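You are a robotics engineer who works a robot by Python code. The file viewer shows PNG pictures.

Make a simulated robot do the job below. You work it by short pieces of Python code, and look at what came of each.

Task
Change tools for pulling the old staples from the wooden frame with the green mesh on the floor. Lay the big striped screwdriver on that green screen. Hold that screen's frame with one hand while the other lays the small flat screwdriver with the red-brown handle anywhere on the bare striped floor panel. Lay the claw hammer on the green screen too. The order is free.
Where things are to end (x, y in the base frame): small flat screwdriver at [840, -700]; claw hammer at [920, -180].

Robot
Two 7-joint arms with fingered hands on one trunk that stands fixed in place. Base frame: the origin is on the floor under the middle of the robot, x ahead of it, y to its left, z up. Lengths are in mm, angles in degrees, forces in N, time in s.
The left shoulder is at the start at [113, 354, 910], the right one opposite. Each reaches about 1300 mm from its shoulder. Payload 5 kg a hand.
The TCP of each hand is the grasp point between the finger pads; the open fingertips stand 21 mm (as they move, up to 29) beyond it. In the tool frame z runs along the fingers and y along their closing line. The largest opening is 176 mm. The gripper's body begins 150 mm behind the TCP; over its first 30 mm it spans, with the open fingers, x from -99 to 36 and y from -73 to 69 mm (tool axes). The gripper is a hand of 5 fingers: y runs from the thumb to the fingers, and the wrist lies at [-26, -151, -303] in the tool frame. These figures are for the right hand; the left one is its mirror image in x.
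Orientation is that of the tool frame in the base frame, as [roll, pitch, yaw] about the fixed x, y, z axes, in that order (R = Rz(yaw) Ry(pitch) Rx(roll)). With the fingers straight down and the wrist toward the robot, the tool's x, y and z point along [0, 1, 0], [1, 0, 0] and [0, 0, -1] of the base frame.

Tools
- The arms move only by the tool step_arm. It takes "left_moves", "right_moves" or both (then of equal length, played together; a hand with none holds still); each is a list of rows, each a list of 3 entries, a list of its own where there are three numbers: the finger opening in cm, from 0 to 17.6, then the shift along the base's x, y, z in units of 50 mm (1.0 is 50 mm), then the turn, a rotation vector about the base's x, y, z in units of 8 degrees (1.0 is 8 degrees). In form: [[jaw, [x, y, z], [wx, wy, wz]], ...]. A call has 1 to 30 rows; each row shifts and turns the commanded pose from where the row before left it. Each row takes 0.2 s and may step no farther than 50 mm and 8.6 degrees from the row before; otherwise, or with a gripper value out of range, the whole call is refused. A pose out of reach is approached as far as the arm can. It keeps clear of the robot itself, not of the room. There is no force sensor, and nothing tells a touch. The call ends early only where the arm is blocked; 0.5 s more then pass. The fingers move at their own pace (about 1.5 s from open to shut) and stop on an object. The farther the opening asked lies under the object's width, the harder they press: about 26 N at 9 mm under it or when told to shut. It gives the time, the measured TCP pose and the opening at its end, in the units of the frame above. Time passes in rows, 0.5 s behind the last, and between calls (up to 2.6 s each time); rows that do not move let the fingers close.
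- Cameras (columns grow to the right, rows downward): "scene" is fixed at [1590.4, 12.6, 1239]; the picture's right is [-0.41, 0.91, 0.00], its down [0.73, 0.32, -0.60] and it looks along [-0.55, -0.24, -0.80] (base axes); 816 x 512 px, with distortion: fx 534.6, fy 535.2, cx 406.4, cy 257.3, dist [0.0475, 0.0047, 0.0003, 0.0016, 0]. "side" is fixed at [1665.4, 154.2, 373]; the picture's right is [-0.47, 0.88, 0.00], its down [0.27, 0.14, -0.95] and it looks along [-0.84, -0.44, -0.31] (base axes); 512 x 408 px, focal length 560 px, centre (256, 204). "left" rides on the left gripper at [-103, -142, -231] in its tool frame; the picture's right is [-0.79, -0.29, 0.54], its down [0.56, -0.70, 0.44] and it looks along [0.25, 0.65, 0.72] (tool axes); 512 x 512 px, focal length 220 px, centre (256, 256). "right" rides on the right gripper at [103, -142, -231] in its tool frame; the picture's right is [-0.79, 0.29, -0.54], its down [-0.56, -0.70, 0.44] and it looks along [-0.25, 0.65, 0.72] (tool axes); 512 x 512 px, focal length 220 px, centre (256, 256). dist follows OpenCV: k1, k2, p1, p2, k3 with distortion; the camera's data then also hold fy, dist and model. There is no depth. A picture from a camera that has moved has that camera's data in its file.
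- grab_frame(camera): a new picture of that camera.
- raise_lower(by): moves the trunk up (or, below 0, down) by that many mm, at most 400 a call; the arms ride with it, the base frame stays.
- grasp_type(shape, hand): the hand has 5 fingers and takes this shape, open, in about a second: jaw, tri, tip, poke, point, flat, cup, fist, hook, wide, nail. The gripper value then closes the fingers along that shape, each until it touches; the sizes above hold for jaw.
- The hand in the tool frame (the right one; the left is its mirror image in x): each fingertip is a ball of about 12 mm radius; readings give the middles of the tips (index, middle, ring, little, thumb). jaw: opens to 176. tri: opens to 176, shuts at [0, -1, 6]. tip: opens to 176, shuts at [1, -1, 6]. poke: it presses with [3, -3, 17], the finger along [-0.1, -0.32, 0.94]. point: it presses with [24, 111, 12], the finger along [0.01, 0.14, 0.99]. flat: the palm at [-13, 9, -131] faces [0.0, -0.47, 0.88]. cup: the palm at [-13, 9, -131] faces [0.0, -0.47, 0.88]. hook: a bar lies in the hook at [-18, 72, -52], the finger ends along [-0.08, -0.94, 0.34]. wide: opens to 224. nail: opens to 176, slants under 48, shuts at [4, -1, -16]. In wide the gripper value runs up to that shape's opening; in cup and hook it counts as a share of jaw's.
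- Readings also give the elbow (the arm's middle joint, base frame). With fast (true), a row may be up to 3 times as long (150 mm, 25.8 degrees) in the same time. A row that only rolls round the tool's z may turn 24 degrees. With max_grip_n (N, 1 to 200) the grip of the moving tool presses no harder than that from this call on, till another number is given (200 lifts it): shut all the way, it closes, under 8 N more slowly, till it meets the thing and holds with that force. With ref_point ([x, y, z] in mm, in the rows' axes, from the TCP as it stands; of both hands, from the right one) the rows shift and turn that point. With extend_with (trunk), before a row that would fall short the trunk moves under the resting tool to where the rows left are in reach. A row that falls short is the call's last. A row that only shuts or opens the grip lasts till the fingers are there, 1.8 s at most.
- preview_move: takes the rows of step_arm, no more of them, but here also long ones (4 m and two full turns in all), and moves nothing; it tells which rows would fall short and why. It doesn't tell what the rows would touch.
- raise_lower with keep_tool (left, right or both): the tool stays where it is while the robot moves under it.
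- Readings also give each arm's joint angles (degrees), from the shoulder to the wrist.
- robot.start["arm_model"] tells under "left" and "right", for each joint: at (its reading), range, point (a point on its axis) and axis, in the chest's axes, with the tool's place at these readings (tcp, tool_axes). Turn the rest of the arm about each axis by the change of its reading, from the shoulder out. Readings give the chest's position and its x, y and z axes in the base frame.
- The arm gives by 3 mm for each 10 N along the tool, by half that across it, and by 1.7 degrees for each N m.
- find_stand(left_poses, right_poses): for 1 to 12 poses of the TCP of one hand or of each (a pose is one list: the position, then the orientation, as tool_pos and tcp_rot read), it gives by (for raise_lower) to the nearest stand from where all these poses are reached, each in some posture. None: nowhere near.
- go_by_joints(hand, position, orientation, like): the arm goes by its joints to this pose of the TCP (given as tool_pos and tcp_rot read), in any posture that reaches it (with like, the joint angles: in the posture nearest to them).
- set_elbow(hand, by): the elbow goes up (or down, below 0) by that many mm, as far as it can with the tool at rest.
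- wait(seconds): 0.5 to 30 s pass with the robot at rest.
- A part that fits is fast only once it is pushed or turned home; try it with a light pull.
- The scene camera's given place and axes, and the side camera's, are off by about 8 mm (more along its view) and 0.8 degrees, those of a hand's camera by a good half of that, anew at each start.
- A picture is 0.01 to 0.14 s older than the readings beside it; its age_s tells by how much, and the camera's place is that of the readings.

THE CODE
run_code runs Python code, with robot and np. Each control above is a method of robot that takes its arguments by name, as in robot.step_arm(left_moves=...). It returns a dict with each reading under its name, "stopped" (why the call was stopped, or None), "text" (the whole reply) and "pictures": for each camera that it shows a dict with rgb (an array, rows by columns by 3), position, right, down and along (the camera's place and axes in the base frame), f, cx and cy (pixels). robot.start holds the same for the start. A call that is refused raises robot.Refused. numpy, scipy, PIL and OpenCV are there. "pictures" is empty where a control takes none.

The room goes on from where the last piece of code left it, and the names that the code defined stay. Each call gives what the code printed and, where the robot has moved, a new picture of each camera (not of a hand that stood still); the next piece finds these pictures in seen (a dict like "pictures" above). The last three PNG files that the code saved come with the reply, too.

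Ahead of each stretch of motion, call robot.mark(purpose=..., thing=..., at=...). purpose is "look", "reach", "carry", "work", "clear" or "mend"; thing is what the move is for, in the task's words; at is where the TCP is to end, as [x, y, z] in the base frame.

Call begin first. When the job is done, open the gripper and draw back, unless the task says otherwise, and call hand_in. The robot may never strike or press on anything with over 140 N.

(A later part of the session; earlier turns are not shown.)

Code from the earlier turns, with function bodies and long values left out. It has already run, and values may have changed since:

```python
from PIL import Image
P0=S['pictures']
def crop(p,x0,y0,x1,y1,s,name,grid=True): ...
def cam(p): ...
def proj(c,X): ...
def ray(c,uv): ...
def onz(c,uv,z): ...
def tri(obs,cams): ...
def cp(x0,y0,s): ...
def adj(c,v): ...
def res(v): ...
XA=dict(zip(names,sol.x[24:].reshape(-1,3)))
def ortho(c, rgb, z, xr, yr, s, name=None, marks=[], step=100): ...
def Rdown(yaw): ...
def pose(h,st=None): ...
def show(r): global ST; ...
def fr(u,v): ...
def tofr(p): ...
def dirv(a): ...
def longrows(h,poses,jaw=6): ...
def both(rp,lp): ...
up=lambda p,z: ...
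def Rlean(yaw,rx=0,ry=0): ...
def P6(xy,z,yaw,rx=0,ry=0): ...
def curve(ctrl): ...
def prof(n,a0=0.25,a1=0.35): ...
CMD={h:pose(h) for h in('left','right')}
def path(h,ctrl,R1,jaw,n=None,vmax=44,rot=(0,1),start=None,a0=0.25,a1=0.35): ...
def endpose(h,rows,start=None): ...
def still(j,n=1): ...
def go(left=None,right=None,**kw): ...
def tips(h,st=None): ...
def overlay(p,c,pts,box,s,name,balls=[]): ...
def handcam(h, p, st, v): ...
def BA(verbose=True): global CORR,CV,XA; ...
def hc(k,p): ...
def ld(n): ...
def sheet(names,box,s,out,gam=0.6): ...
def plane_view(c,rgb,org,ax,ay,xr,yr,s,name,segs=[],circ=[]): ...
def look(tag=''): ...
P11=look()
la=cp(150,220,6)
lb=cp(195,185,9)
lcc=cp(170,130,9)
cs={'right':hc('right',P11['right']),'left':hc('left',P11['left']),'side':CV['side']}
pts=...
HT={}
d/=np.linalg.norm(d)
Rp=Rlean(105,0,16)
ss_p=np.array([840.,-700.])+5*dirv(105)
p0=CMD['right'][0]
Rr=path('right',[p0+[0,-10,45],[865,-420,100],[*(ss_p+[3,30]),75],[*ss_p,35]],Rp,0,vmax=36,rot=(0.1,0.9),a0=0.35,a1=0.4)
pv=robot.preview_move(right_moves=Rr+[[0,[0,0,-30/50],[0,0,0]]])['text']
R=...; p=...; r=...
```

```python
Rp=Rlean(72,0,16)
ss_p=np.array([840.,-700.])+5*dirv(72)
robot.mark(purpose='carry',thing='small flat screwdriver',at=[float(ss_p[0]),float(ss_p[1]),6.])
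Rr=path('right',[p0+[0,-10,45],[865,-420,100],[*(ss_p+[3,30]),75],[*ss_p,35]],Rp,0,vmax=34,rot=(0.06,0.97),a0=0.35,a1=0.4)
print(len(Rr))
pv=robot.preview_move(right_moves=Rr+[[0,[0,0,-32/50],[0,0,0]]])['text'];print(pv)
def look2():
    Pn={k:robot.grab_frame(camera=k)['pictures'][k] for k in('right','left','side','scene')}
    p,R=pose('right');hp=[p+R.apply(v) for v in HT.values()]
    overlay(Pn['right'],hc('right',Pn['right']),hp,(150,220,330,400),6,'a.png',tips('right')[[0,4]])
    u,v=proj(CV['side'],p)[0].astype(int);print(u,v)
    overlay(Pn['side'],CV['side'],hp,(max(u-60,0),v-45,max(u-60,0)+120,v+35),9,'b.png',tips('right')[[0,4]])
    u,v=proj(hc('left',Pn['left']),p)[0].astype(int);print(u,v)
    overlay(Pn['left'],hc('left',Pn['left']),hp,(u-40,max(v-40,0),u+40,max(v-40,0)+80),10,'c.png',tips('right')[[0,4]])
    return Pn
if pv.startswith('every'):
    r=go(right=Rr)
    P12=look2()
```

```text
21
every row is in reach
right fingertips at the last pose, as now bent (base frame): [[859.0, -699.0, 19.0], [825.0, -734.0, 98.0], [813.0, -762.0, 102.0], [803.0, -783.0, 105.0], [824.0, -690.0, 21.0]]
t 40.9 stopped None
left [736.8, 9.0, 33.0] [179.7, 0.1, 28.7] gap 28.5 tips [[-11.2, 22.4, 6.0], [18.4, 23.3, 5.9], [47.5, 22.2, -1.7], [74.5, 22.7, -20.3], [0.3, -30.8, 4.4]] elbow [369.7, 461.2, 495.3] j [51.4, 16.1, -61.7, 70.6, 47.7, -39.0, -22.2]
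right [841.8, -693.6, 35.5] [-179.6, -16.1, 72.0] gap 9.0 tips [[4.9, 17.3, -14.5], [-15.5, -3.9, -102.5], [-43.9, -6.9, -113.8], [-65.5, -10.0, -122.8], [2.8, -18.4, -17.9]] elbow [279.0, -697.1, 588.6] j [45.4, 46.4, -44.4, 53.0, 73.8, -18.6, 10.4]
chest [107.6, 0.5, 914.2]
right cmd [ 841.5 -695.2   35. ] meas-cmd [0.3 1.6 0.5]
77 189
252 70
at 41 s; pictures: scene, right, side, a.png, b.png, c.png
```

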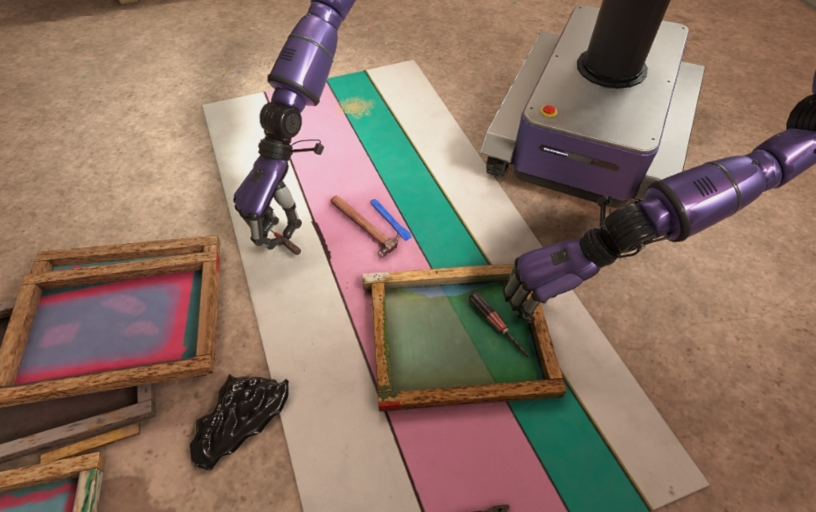

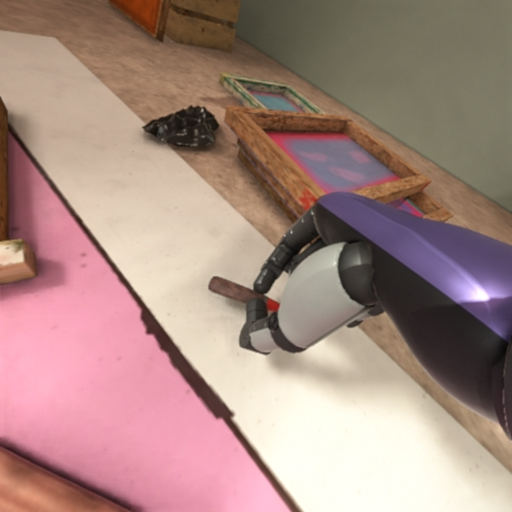

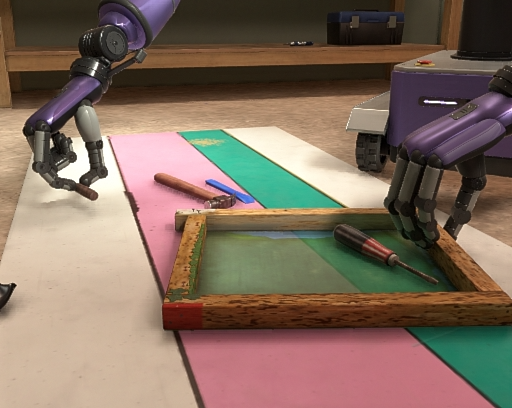

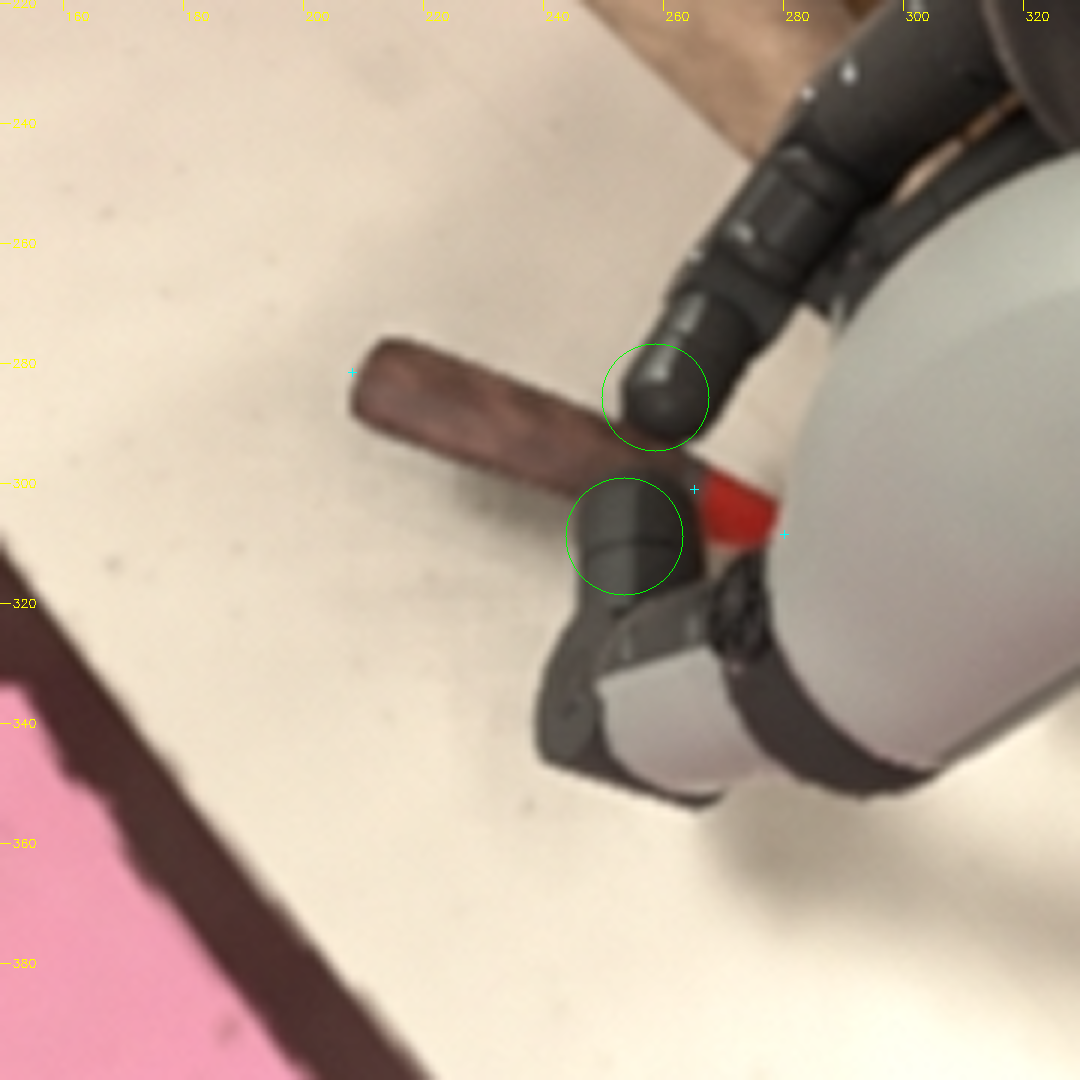

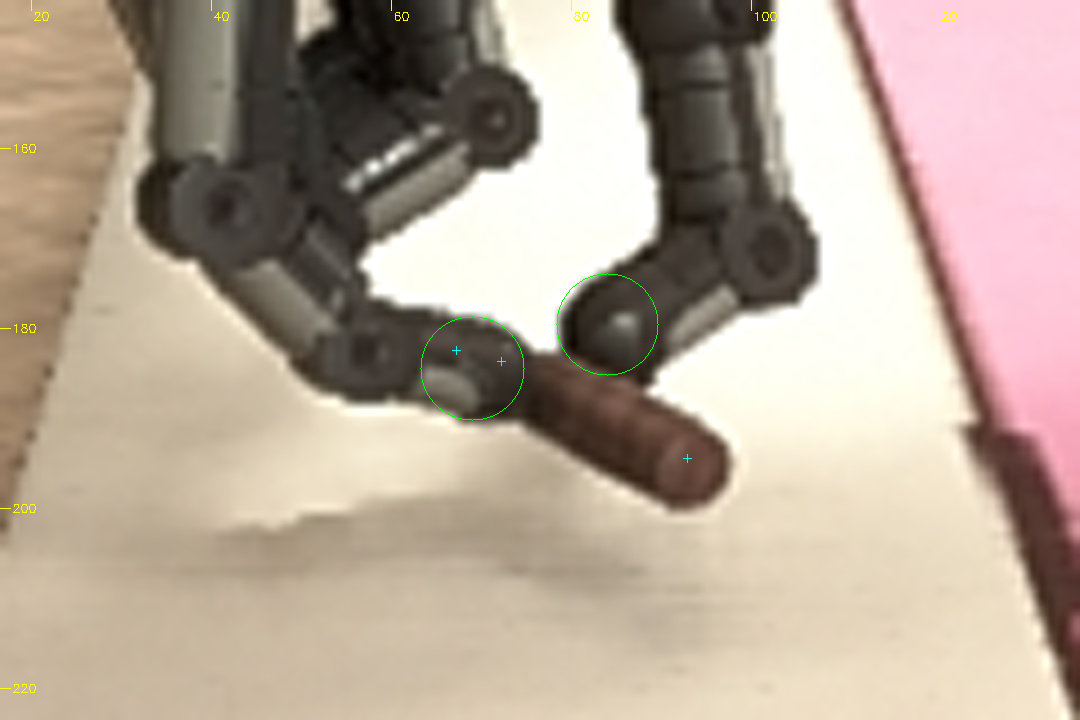

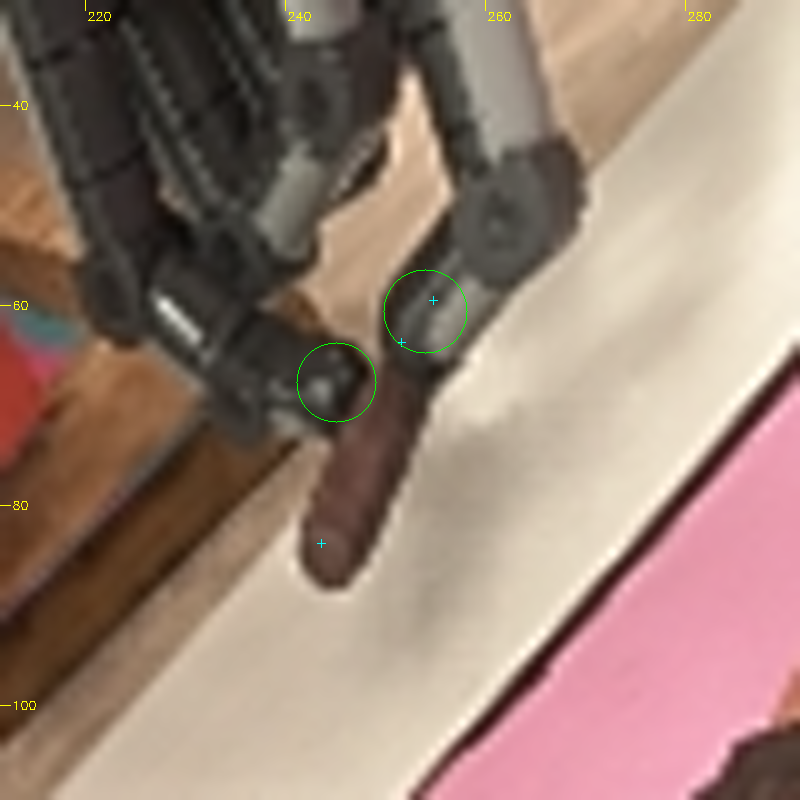

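```python
Rr=path('right',[[*(ss_p+[0,-1]),5.5]],Rp,0,n=6,a1=0.65)
r=go(right=Rr+still(0))
robot.mark(purpose='clear',thing='small flat screwdriver',at=[815.,-660.,95.])
p0=CMD['right'][0]
r=go(right=still(2.0)+still(3.2)+path('right',[p0+[0,0,55],[815,-660,95]],Rlean(70,0,6),3.2,n=6,rot=(0.35,1),a0=0.5,a1=0.25),max_grip_n=200)
```

```text
t 42.4 stopped None
left [736.8, 9.0, 33.0] [179.7, 0.1, 28.7] gap 28.6 tips [[-11.2, 22.4, 6.0], [19.8, 22.7, 6.2], [47.5, 22.2, -1.7], [74.5, 22.7, -20.3], [0.3, -30.8, 4.4]] elbow [369.7, 461.2, 495.3] j [51.4, 16.1, -61.7, 70.6, 47.7, -39.0, -22.2]
right [842.9, -696.2, 7.2] [179.9, -15.9, 72.2] gap 9.0 tips [[5.2, 16.1, -15.1], [-15.5, -3.9, -102.5], [-43.9, -6.9, -113.8], [-65.5, -10.0, -122.8], [2.8, -18.4, -17.9]] elbow [292.2, -675.4, 570.1] j [45.7, 42.7, -42.7, 46.6, 82.2, -17.2, -1.9]
chest [107.5, 0.5, 914.3]
right cmd [ 841.5 -696.2    5.5] meas-cmd [1.4 0.  1.7]
t 45.8 stopped None
left [736.7, 8.9, 33.0] [179.7, 0.1, 28.7] gap 28.5 tips [[-10.1, 22.6, 6.9], [19.8, 22.7, 6.2], [48.3, 23.3, 0.7], [74.5, 22.7, -20.3], [0.3, -30.8, 4.4]] elbow [370.4, 462.7, 492.3] j [51.4, 16.1, -61.6, 70.7, 47.7, -39.0, -22.1]
right [815.5, -658.8, 97.2] [179.8, -5.8, 70.0] gap 31.9 tips [[2.6, 29.2, -14.1], [-14.8, -7.1, -83.2], [-44.3, -12.6, -96.7], [-62.7, -13.9, -108.1], [3.1, -30.3, -15.9]] elbow [233.4, -723.9, 589.1] j [37.3, 50.1, -36.9, 77.1, 27.1, -36.0, 51.9]
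chest [107.7, 0.3, 913.9]
right cmd [ 815. -660.   95.] meas-cmd [0.5 1.2 2.2]
at 46 s; pictures: scene, right, side
```

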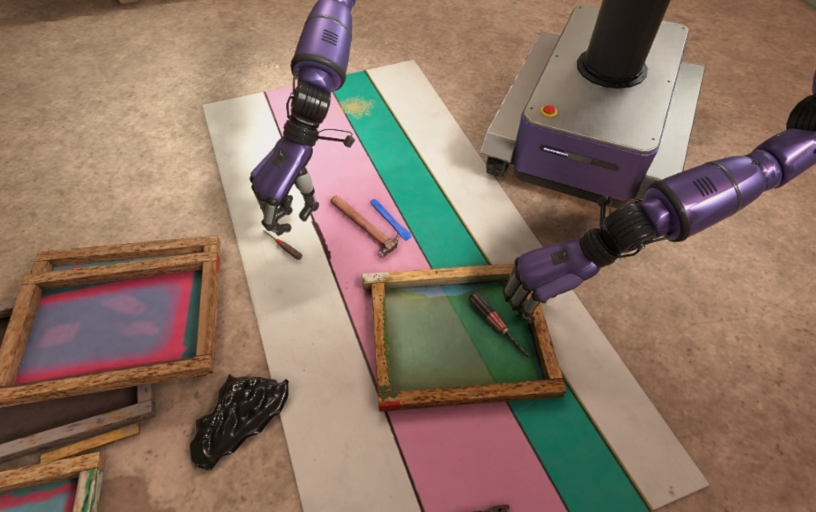

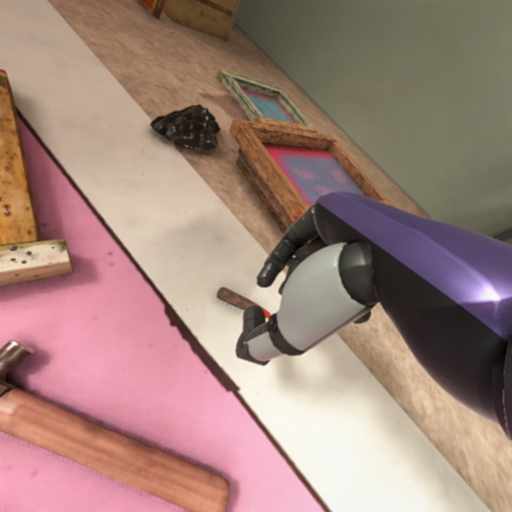

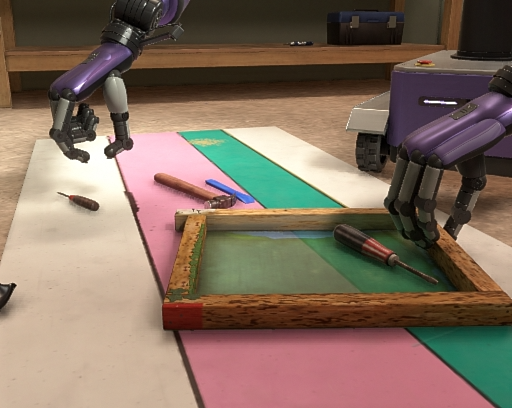

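```python
P13={k:dict(v) for k,v in seen.items()};P13['left']=robot.grab_frame(camera='left')['pictures']['left']
ortho(CV['scene'],P13['scene']['rgb'],14,(720,960),(-830,-570),4,'a.png',[(840,-700,3)],step=50)
hx=XA['h_neck'][:2]-30*dirv(68)
a=ortho(hc('right',P13['right']),P13['right']['rgb'],17,(560,800),(-680,-360),3,None,[(*hx,3)],step=50)
b=ortho(hc('left',P13['left']),P13['left']['rgb'],17,(560,800),(-680,-360),3,None,[(*hx,3)],step=50)
Image.fromarray(np.vstack([a,b])).save('b.png')
a=ortho(CV['right'],P0['right']['rgb'],17,(560,800),(-680,-360),3,None,[(*hx,3)],step=50)
b=ortho(CV['scene'],P0['scene']['rgb'],17,(560,800),(-680,-360),3,None,[(*hx,3)],step=50)
Image.fromarray(np.vstack([a,b])).save('c.png');print(hx)
```

```text
[ 696.68230263 -461.3761972 ]
at 46 s; pictures: a.png, b.png, c.png
```

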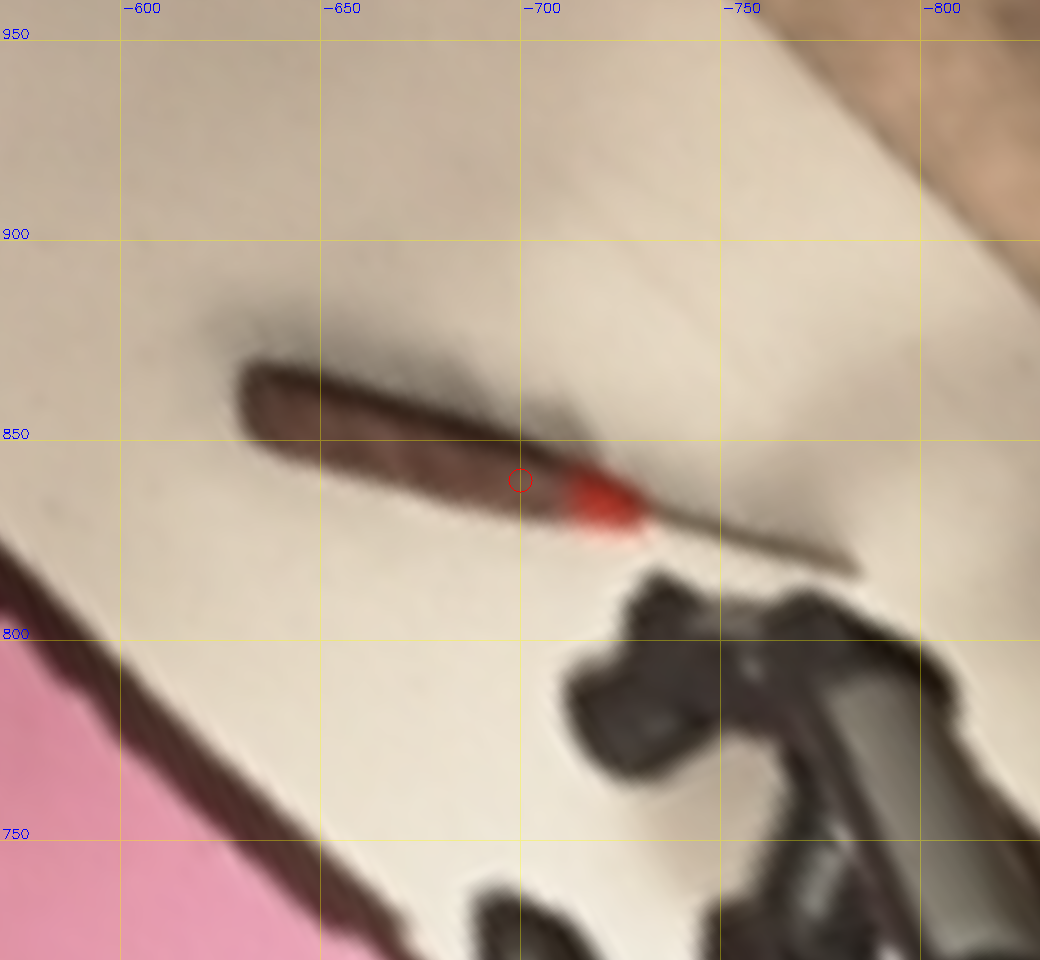

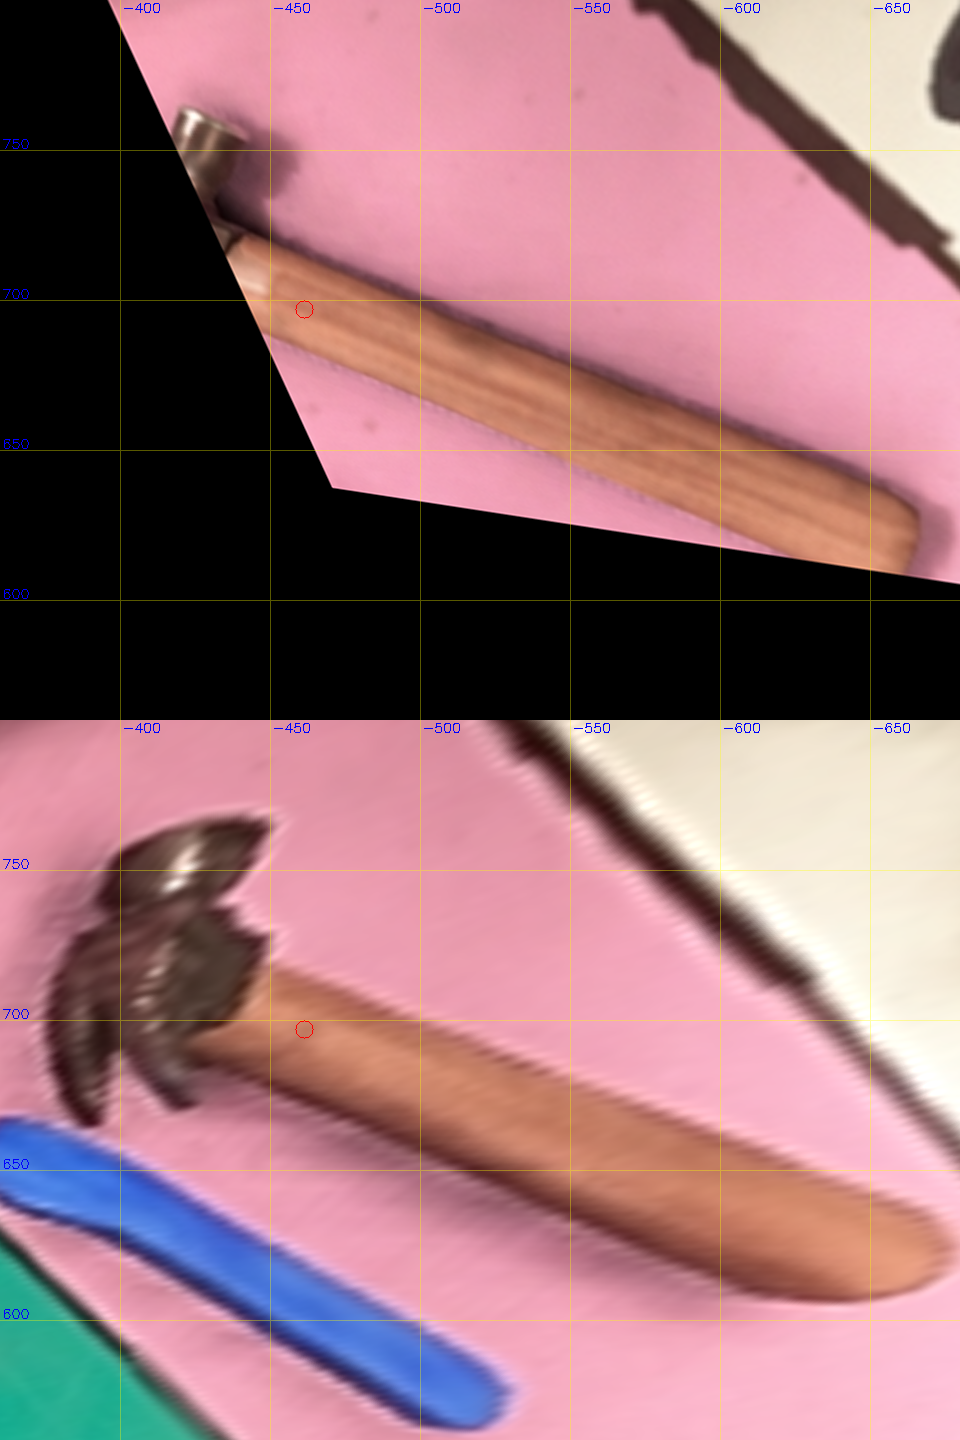

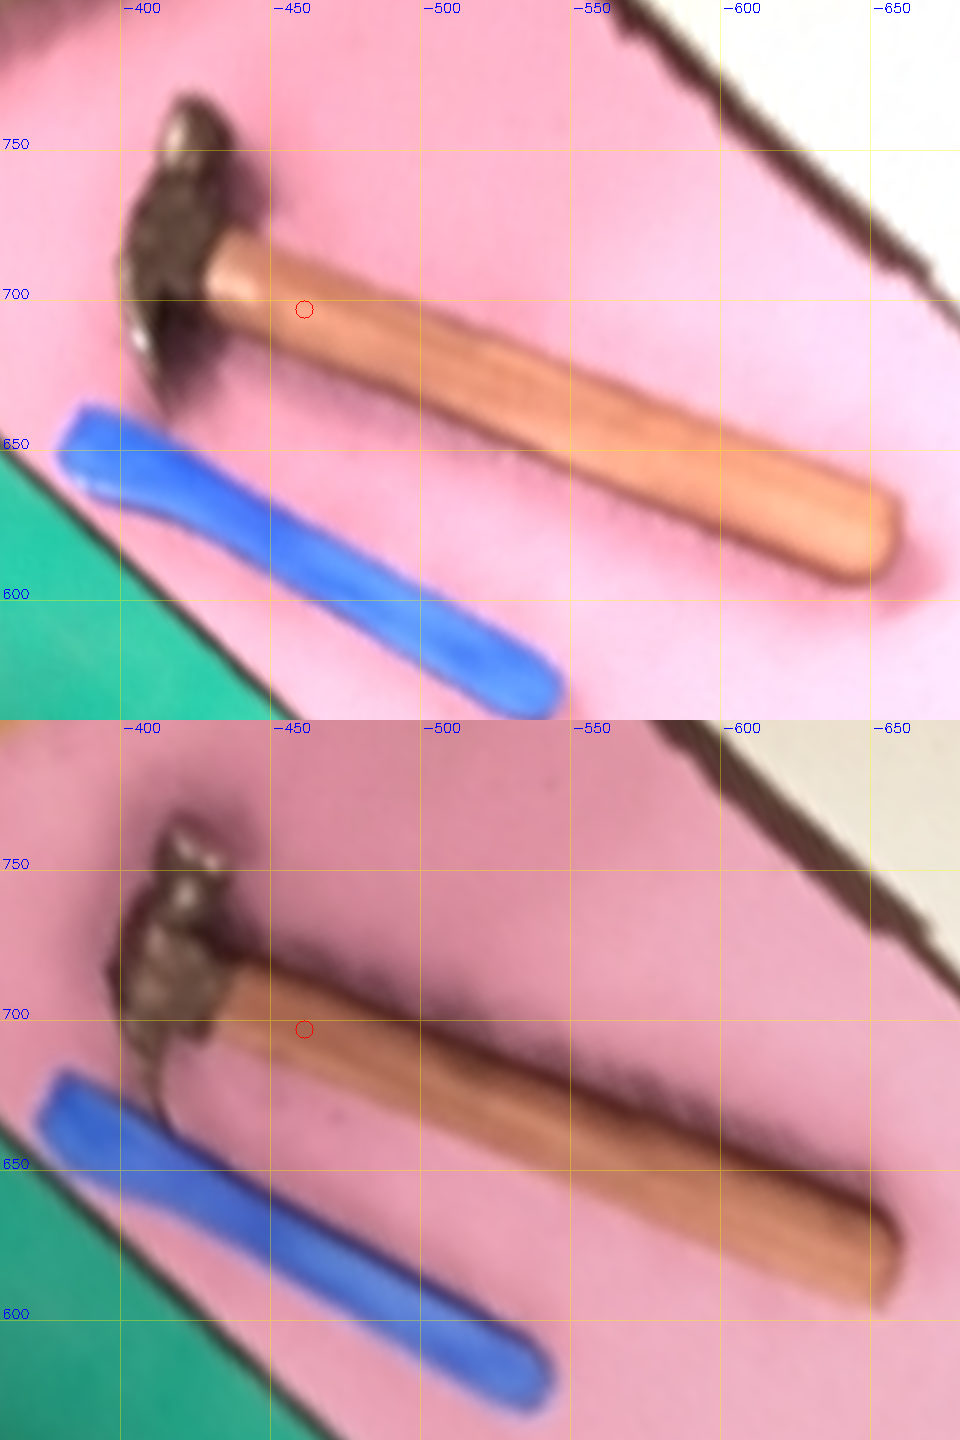

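```python
Rh=Rlean(68.3,1.5,2)
hx=np.array([697.5,-461.4])-2*dirv(68.3)
h_g=hx+2.5*dirv(68.3-90)
robot.mark(purpose='reach',thing='claw hammer',at=[float(h_g[0]),float(h_g[1]),26.])
r=robot.grasp_type(shape='jaw',hand='right');show(r)
pl=CMD['left'][0]
Lr=[[5.6,[0,0,0],[0,0,0]]]*2+path('left',[pl+[0,0,90],[690,140,165],[660,250,170]],Rdown(45),5.6,n=12,rot=(0.25,1),a0=0.4,a1=0.35)
tgt=h_g-[0.6,0.6]
Rr=path('right',[[*(tgt+[15,-25]),112],[*tgt,90],[*tgt,25.2]],Rh,4.8,n=14,rot=(0,0.7),a0=0.25,a1=0.6)
pv=robot.preview_move(left_moves=Lr,right_moves=Rr)['text'];print(pv)
def look3():
    Pn={k:robot.grab_frame(camera=k)['pictures'][k] for k in('right','left','side','scene')}
    p,R=pose('right')
    overlay(Pn['right'],hc('right',Pn['right']),[],(160,210,360,390),6,'a.png',tips('right')[[0,1,4]])
    u,v=proj(CV['side'],p)[0].astype(int)
    overlay(Pn['side'],CV['side'],[],(max(u-70,0),v-50,max(u-70,0)+140,v+40),8,'b.png',tips('right')[[0,1,2,4]])
    return Pn
if pv.startswith('every'):
    r=go(left=Lr,right=Rr);print(tips('right').round(1))
    P14=look3()
    ortho(hc('right',P14['right']),P14['right']['rgb'],18,(610,790),(-560,-370),5,'c.png',[(*t[:2],12) for t in tips('right')],step=50)
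```

```text
t 46.7 stopped None
left [736.7, 8.9, 33.0] [179.7, 0.1, 28.7] gap 28.5 tips [[-10.1, 22.6, 6.9], [19.8, 22.7, 6.2], [48.3, 23.3, 0.7], [74.5, 22.7, -20.3], [0.3, -30.8, 4.4]] elbow [365.6, 460.7, 489.8] j [51.3, 16.1, -61.6, 70.7, 47.6, -39.0, -22.1]
right [816.8, -658.6, 96.8] [-180.0, -6.1, 70.2] gap 169.0 tips [[9.1, 97.4, 5.9], [-18.2, 96.9, 7.7], [-49.6, 89.3, 2.4], [-76.7, 80.1, -23.0], [1.1, -99.0, 4.5]] elbow [234.3, -723.0, 594.8] j [37.6, 50.4, -37.2, 77.0, 28.4, -35.6, 51.1]
chest [107.6, 0.5, 913.9]
every row is in reach
left fingertips at the last pose, as now bent (base frame): [[669.0, 226.0, 164.0], [690.0, 247.0, 166.0], [710.0, 267.0, 171.0], [728.0, 286.0, 193.0], [638.0, 271.0, 166.0]]
right fingertips at the last pose, as now bent (base frame): [[794.0, -491.0, 17.0], [782.0, -517.0, 16.0], [765.0, -543.0, 21.0], [747.0, -567.0, 47.0], [608.0, -426.0, 25.0]]
t 49.9 stopped None
left [659.0, 248.5, 171.6] [179.5, 0.1, 45.0] gap 55.5 tips [[-10.7, 39.7, 6.6], [19.5, 39.7, 5.9], [48.5, 41.1, 1.2], [73.5, 43.8, -21.3], [-0.1, -41.9, 5.1]] elbow [234.3, 690.6, 560.8] j [37.6, 45.7, -49.3, 108.4, 38.7, -45.3, 3.1]
right [699.3, -464.0, 27.3] [-178.2, -1.8, 68.3] gap 48.1 tips [[10.0, 35.6, 6.7], [-19.2, 36.8, 6.6], [-47.2, 37.6, 1.1], [-74.8, 40.9, -20.9], [0.5, -38.2, 4.8]] elbow [169.9, -648.0, 510.7] j [25.9, 38.8, -37.6, 91.6, -0.1, -52.6, 70.0]
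chest [107.5, -0.1, 915.5]
left cmd [660. 250. 170.] meas-cmd [-1.  -1.5  1.6]
right cmd [ 698.5 -464.8   25.2] meas-cmd [0.8 0.8 2.1]
[[ 736.  -467.6   19.8]
 [ 726.3 -495.1   18.9]
 [ 716.8 -521.6   23.5]
 [ 710.  -549.4   44.5]
 [ 663.9 -449.3   23.7]]
at 50 s; pictures: scene, right, left, side, a.png, b.png, c.png
```

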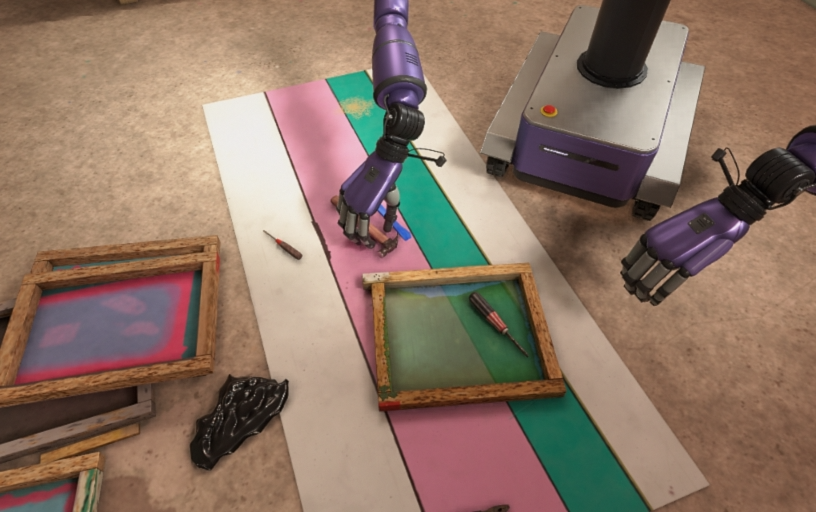

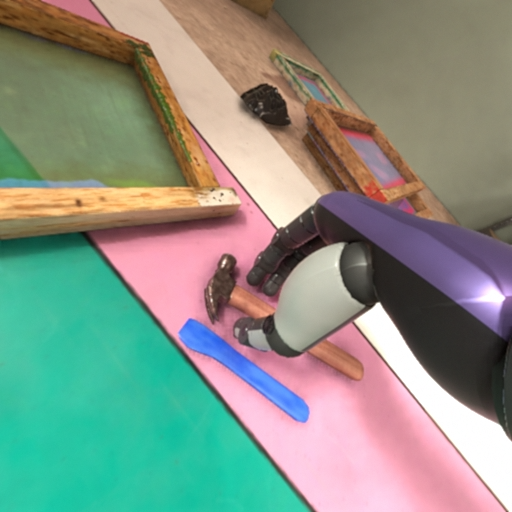

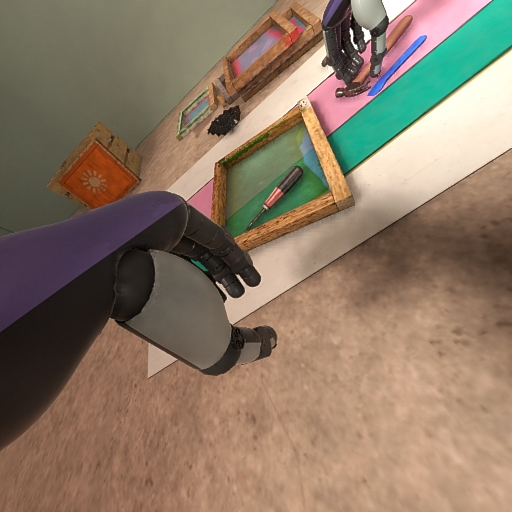

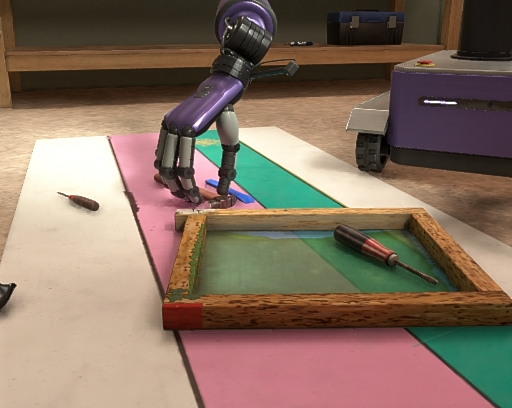

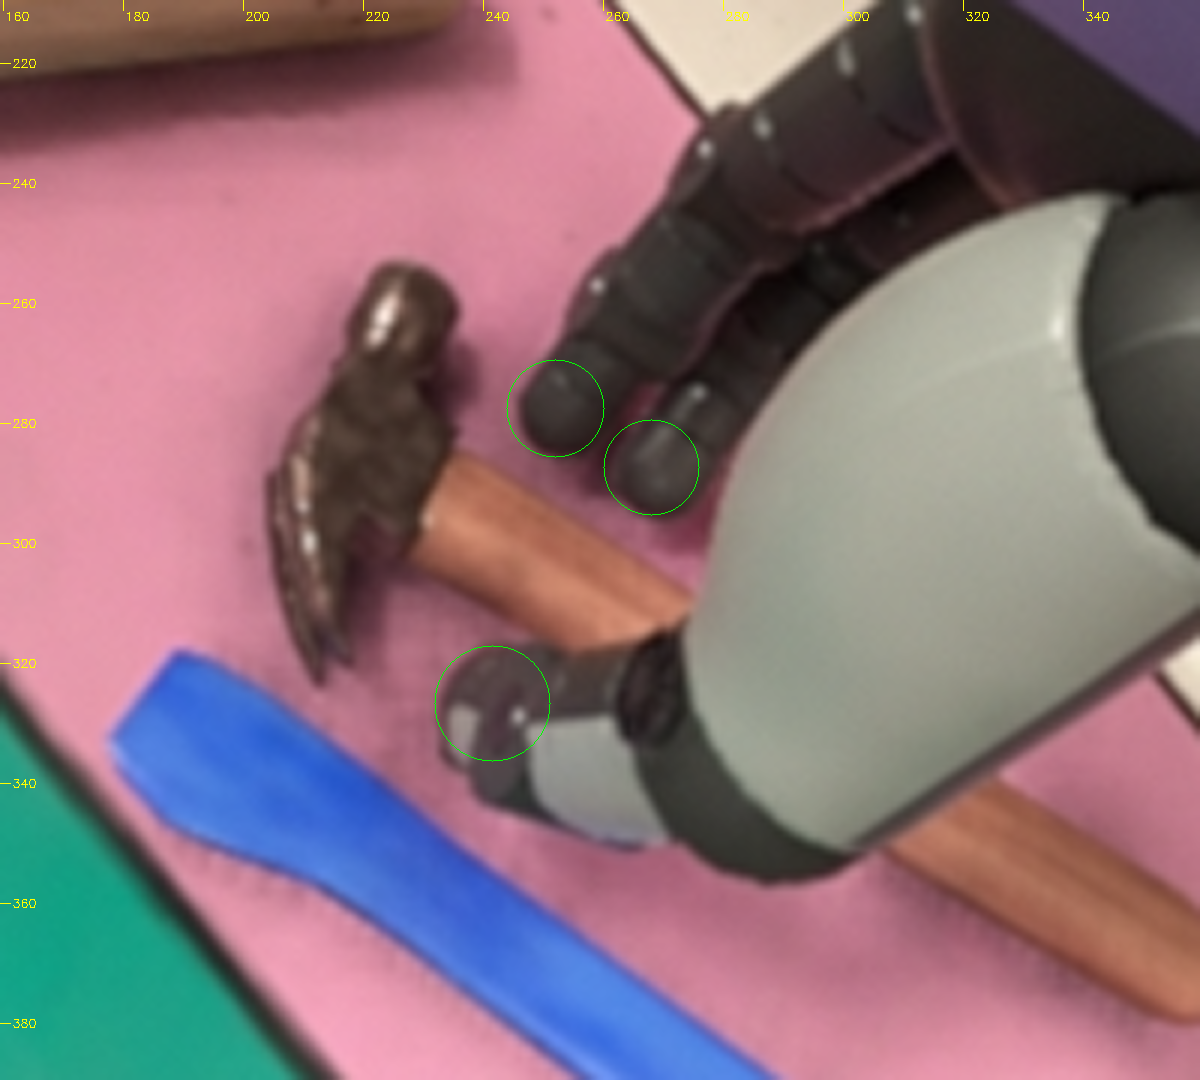

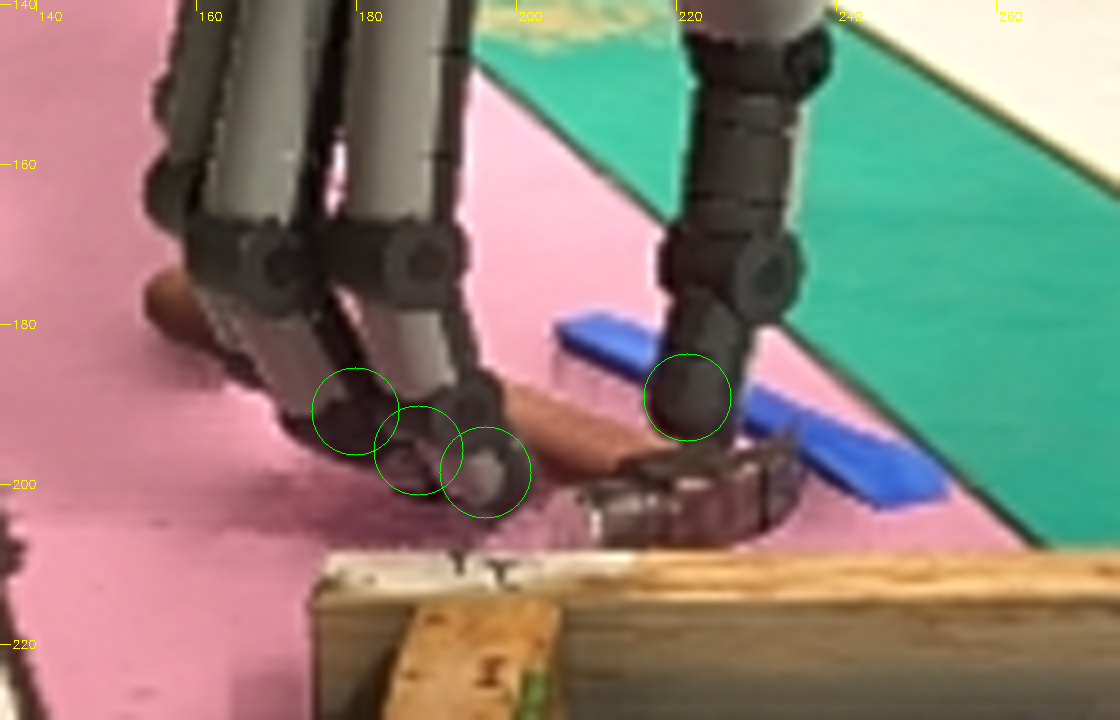

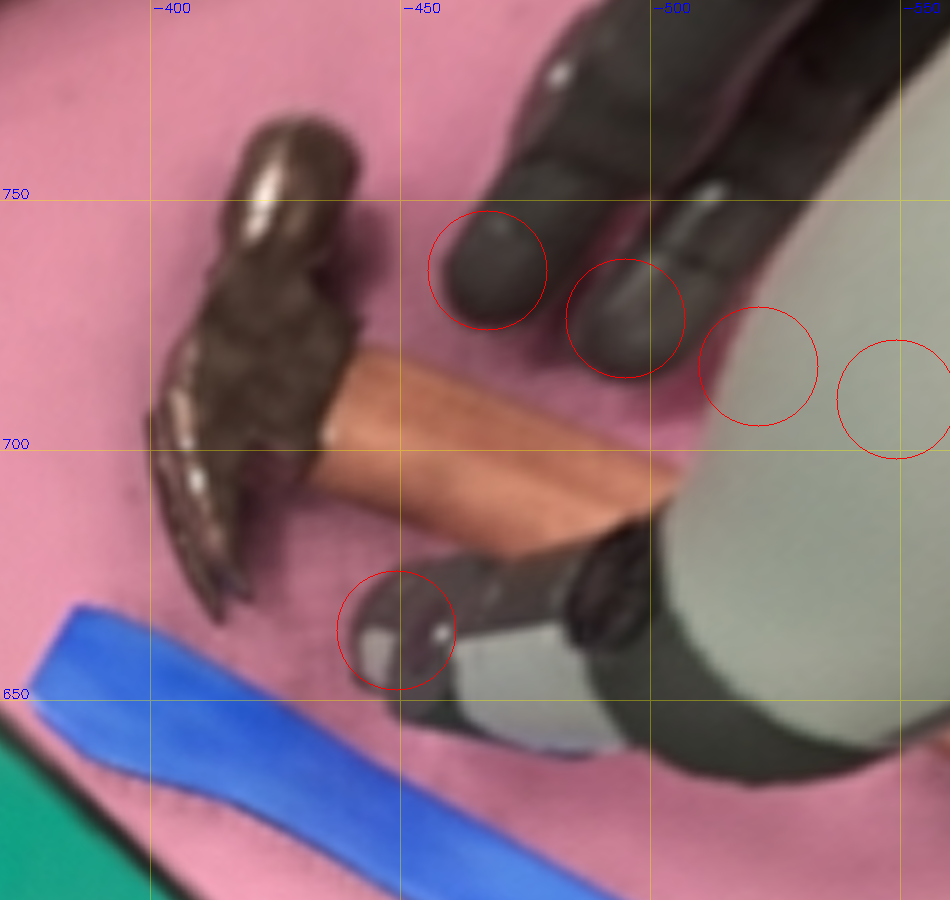

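```python
Rh=Rlean(68.3,0.0,2)
w=(np.degrees((Rh*CMD['right'][1].inv()).as_rotvec())/8).tolist()
r=go(right=[[4.0,[0,0,-0.5/50],w]]+still(0,7))
print(tips('right').round(1))
P15=look3()
ortho(hc('right',P15['right']),P15['right']['rgb'],18,(610,790),(-560,-370),5,'c.png',[(*t[:2],12) for t in tips('right')],step=50)
```

```text
t 52.5 stopped None
left [659.4, 248.7, 171.9] [179.7, -0.1, 44.9] gap 55.5 tips [[-10.7, 39.7, 6.6], [19.5, 39.7, 5.9], [48.5, 41.1, 1.2], [73.5, 43.8, -21.3], [-0.1, -41.9, 5.1]] elbow [236.9, 691.0, 559.6] j [37.7, 45.6, -49.3, 108.3, 38.7, -45.7, 3.1]
right [698.9, -463.9, 27.1] [-179.8, -1.9, 68.5] gap 19.7 tips [[9.5, 21.4, 7.1], [-19.0, 22.0, 6.8], [-47.3, 19.7, 0.2], [-75.1, 20.2, -21.6], [0.1, -25.7, 4.7]] elbow [160.7, -647.4, 507.7] j [24.9, 38.5, -37.3, 91.9, -2.7, -51.8, 71.2]
chest [107.4, -0.1, 915.5]
right cmd [ 698.5 -464.8   24.7] meas-cmd [0.4 0.9 2.4]
[[ 722.4 -462.7   20.2]
 [ 712.5 -489.4   19.6]
 [ 699.9 -515.1   25.3]
 [ 690.  -541.8   46.1]
 [ 675.1 -454.2   22.5]]
at 53 s; pictures: scene, right, side, a.png, b.png, c.png
```

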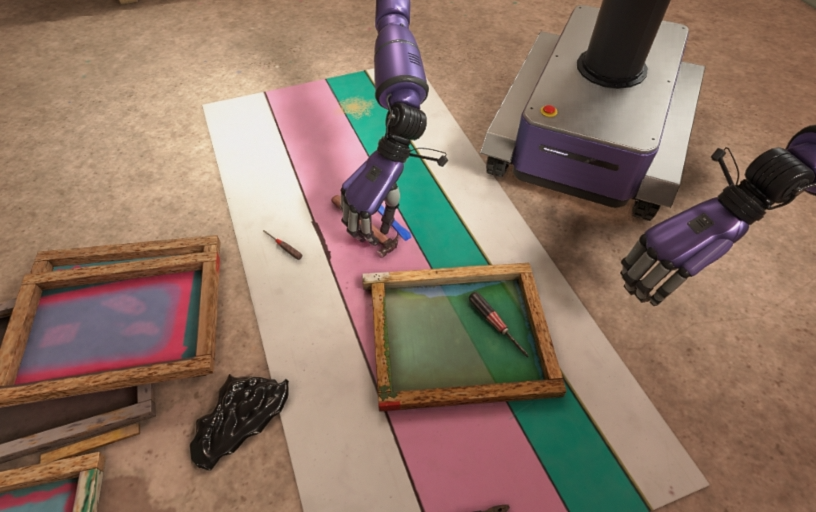

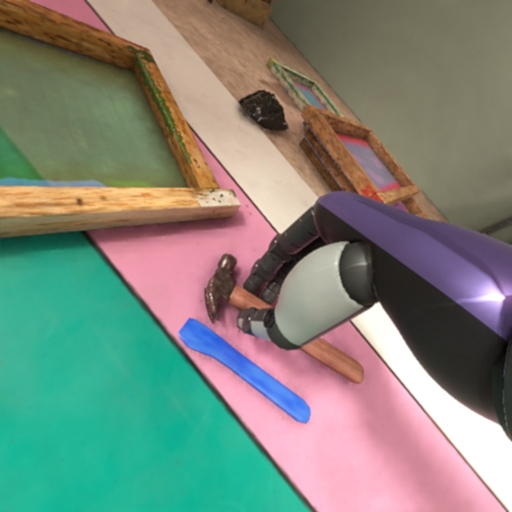

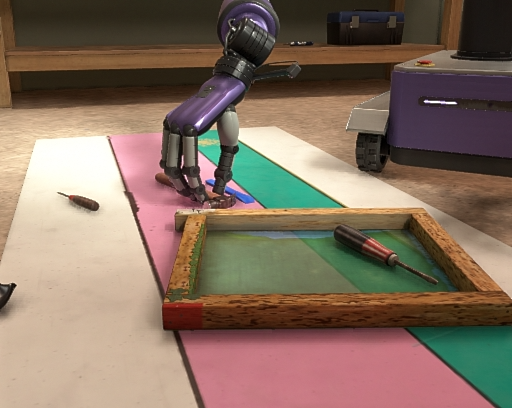

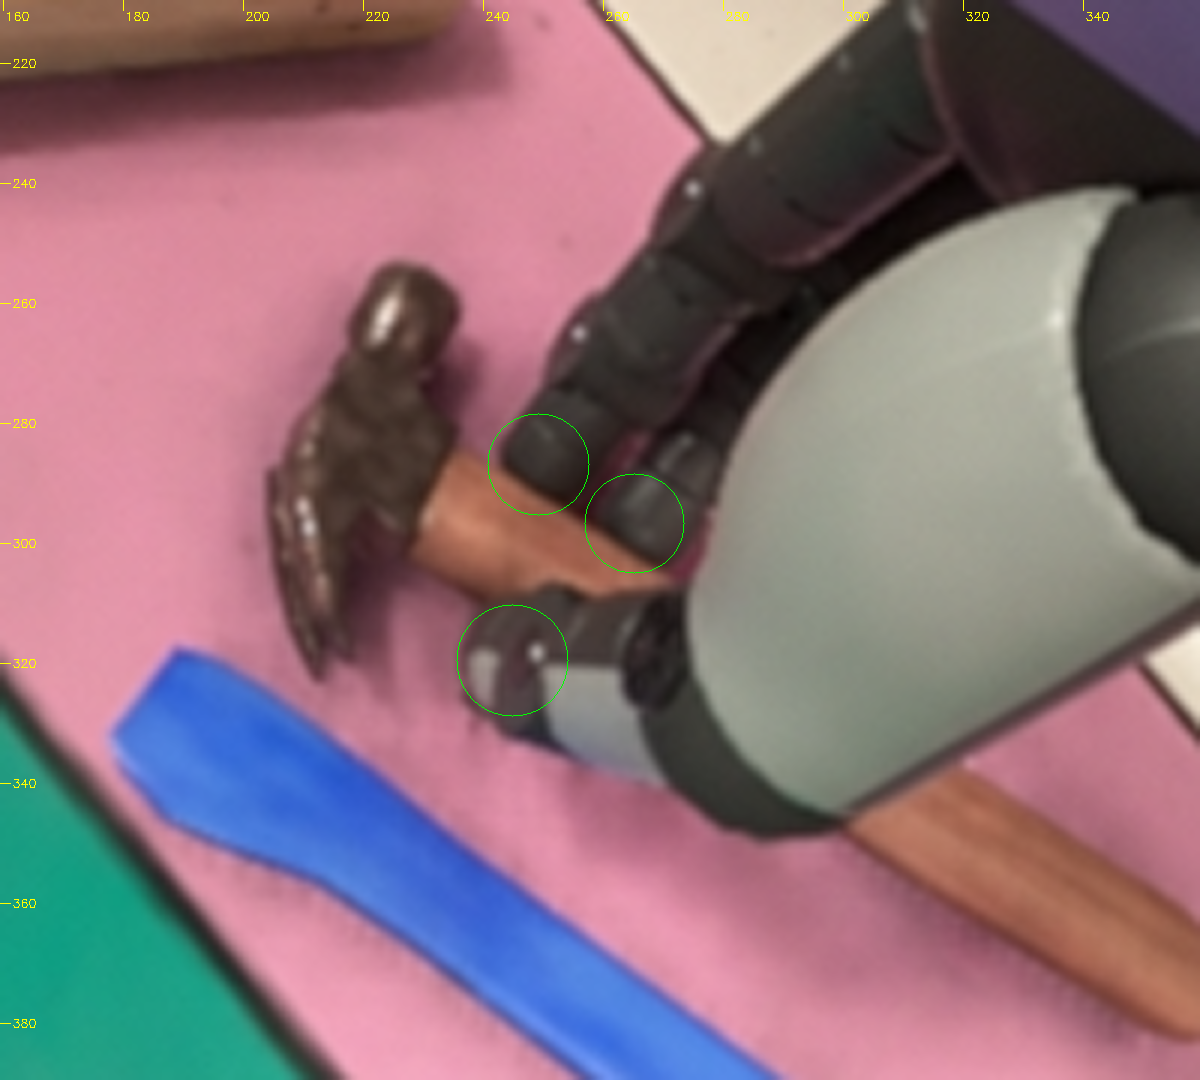

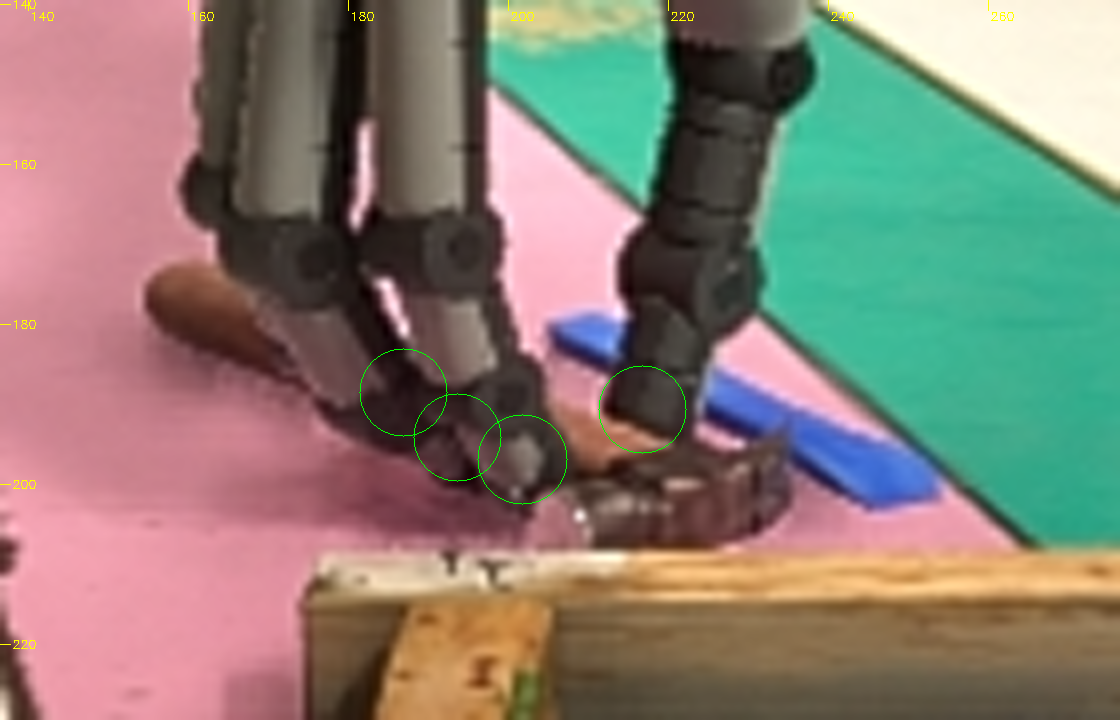

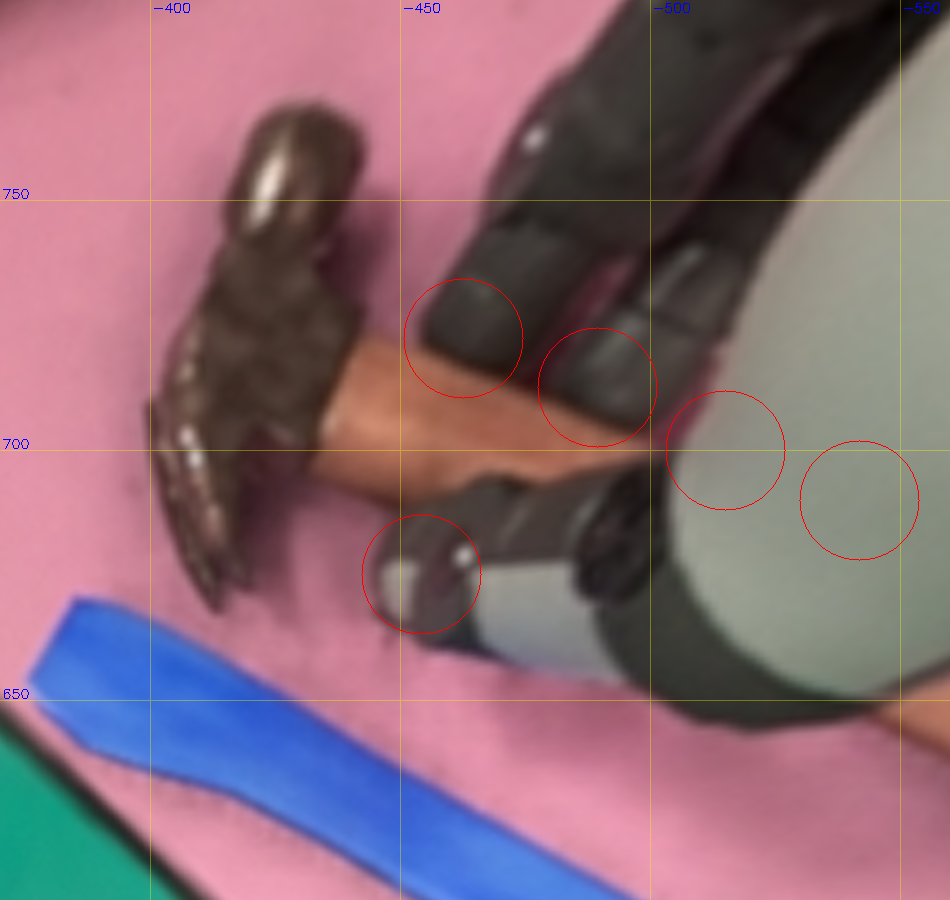

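```python
robot.mark(purpose='carry',thing='claw hammer',at=[935.,-132.,28.])
r=go(right=still(0,3)+[[0,[0,0,d/50],[0,0,0]] for d in(2,3,5,6,6)])
print(tips('right').round(1))
P16=look3()
```

```text
t 54.9 stopped None
left [659.3, 248.7, 171.8] [179.7, -0.1, 44.9] gap 55.5 tips [[-10.7, 39.7, 6.6], [19.5, 39.7, 5.9], [48.5, 41.1, 1.2], [73.5, 43.8, -21.3], [-0.1, -41.9, 5.1]] elbow [238.3, 693.8, 563.3] j [37.7, 45.6, -49.3, 108.4, 38.6, -45.7, 3.1]
right [699.4, -464.6, 49.0] [-180.0, -2.1, 68.4] gap 18.9 tips [[10.8, 21.6, 7.4], [-19.3, 20.8, 7.4], [-48.4, 19.3, -0.3], [-75.1, 20.2, -21.6], [0.1, -25.0, 5.0]] elbow [164.4, -655.4, 513.6] j [24.7, 39.9, -36.8, 95.1, -1.7, -53.9, 71.3]
chest [107.0, 0.5, 913.7]
right cmd [ 698.5 -464.8   46.7] meas-cmd [0.9 0.2 2.3]
[[ 723.6 -462.3   42. ]
 [ 711.7 -489.9   40.9]
 [ 699.5 -516.7   47.5]
 [ 690.3 -542.6   67.8]
 [ 676.3 -455.1   44. ]]
at 55 s; pictures: scene, right, side, a.png, b.png
```

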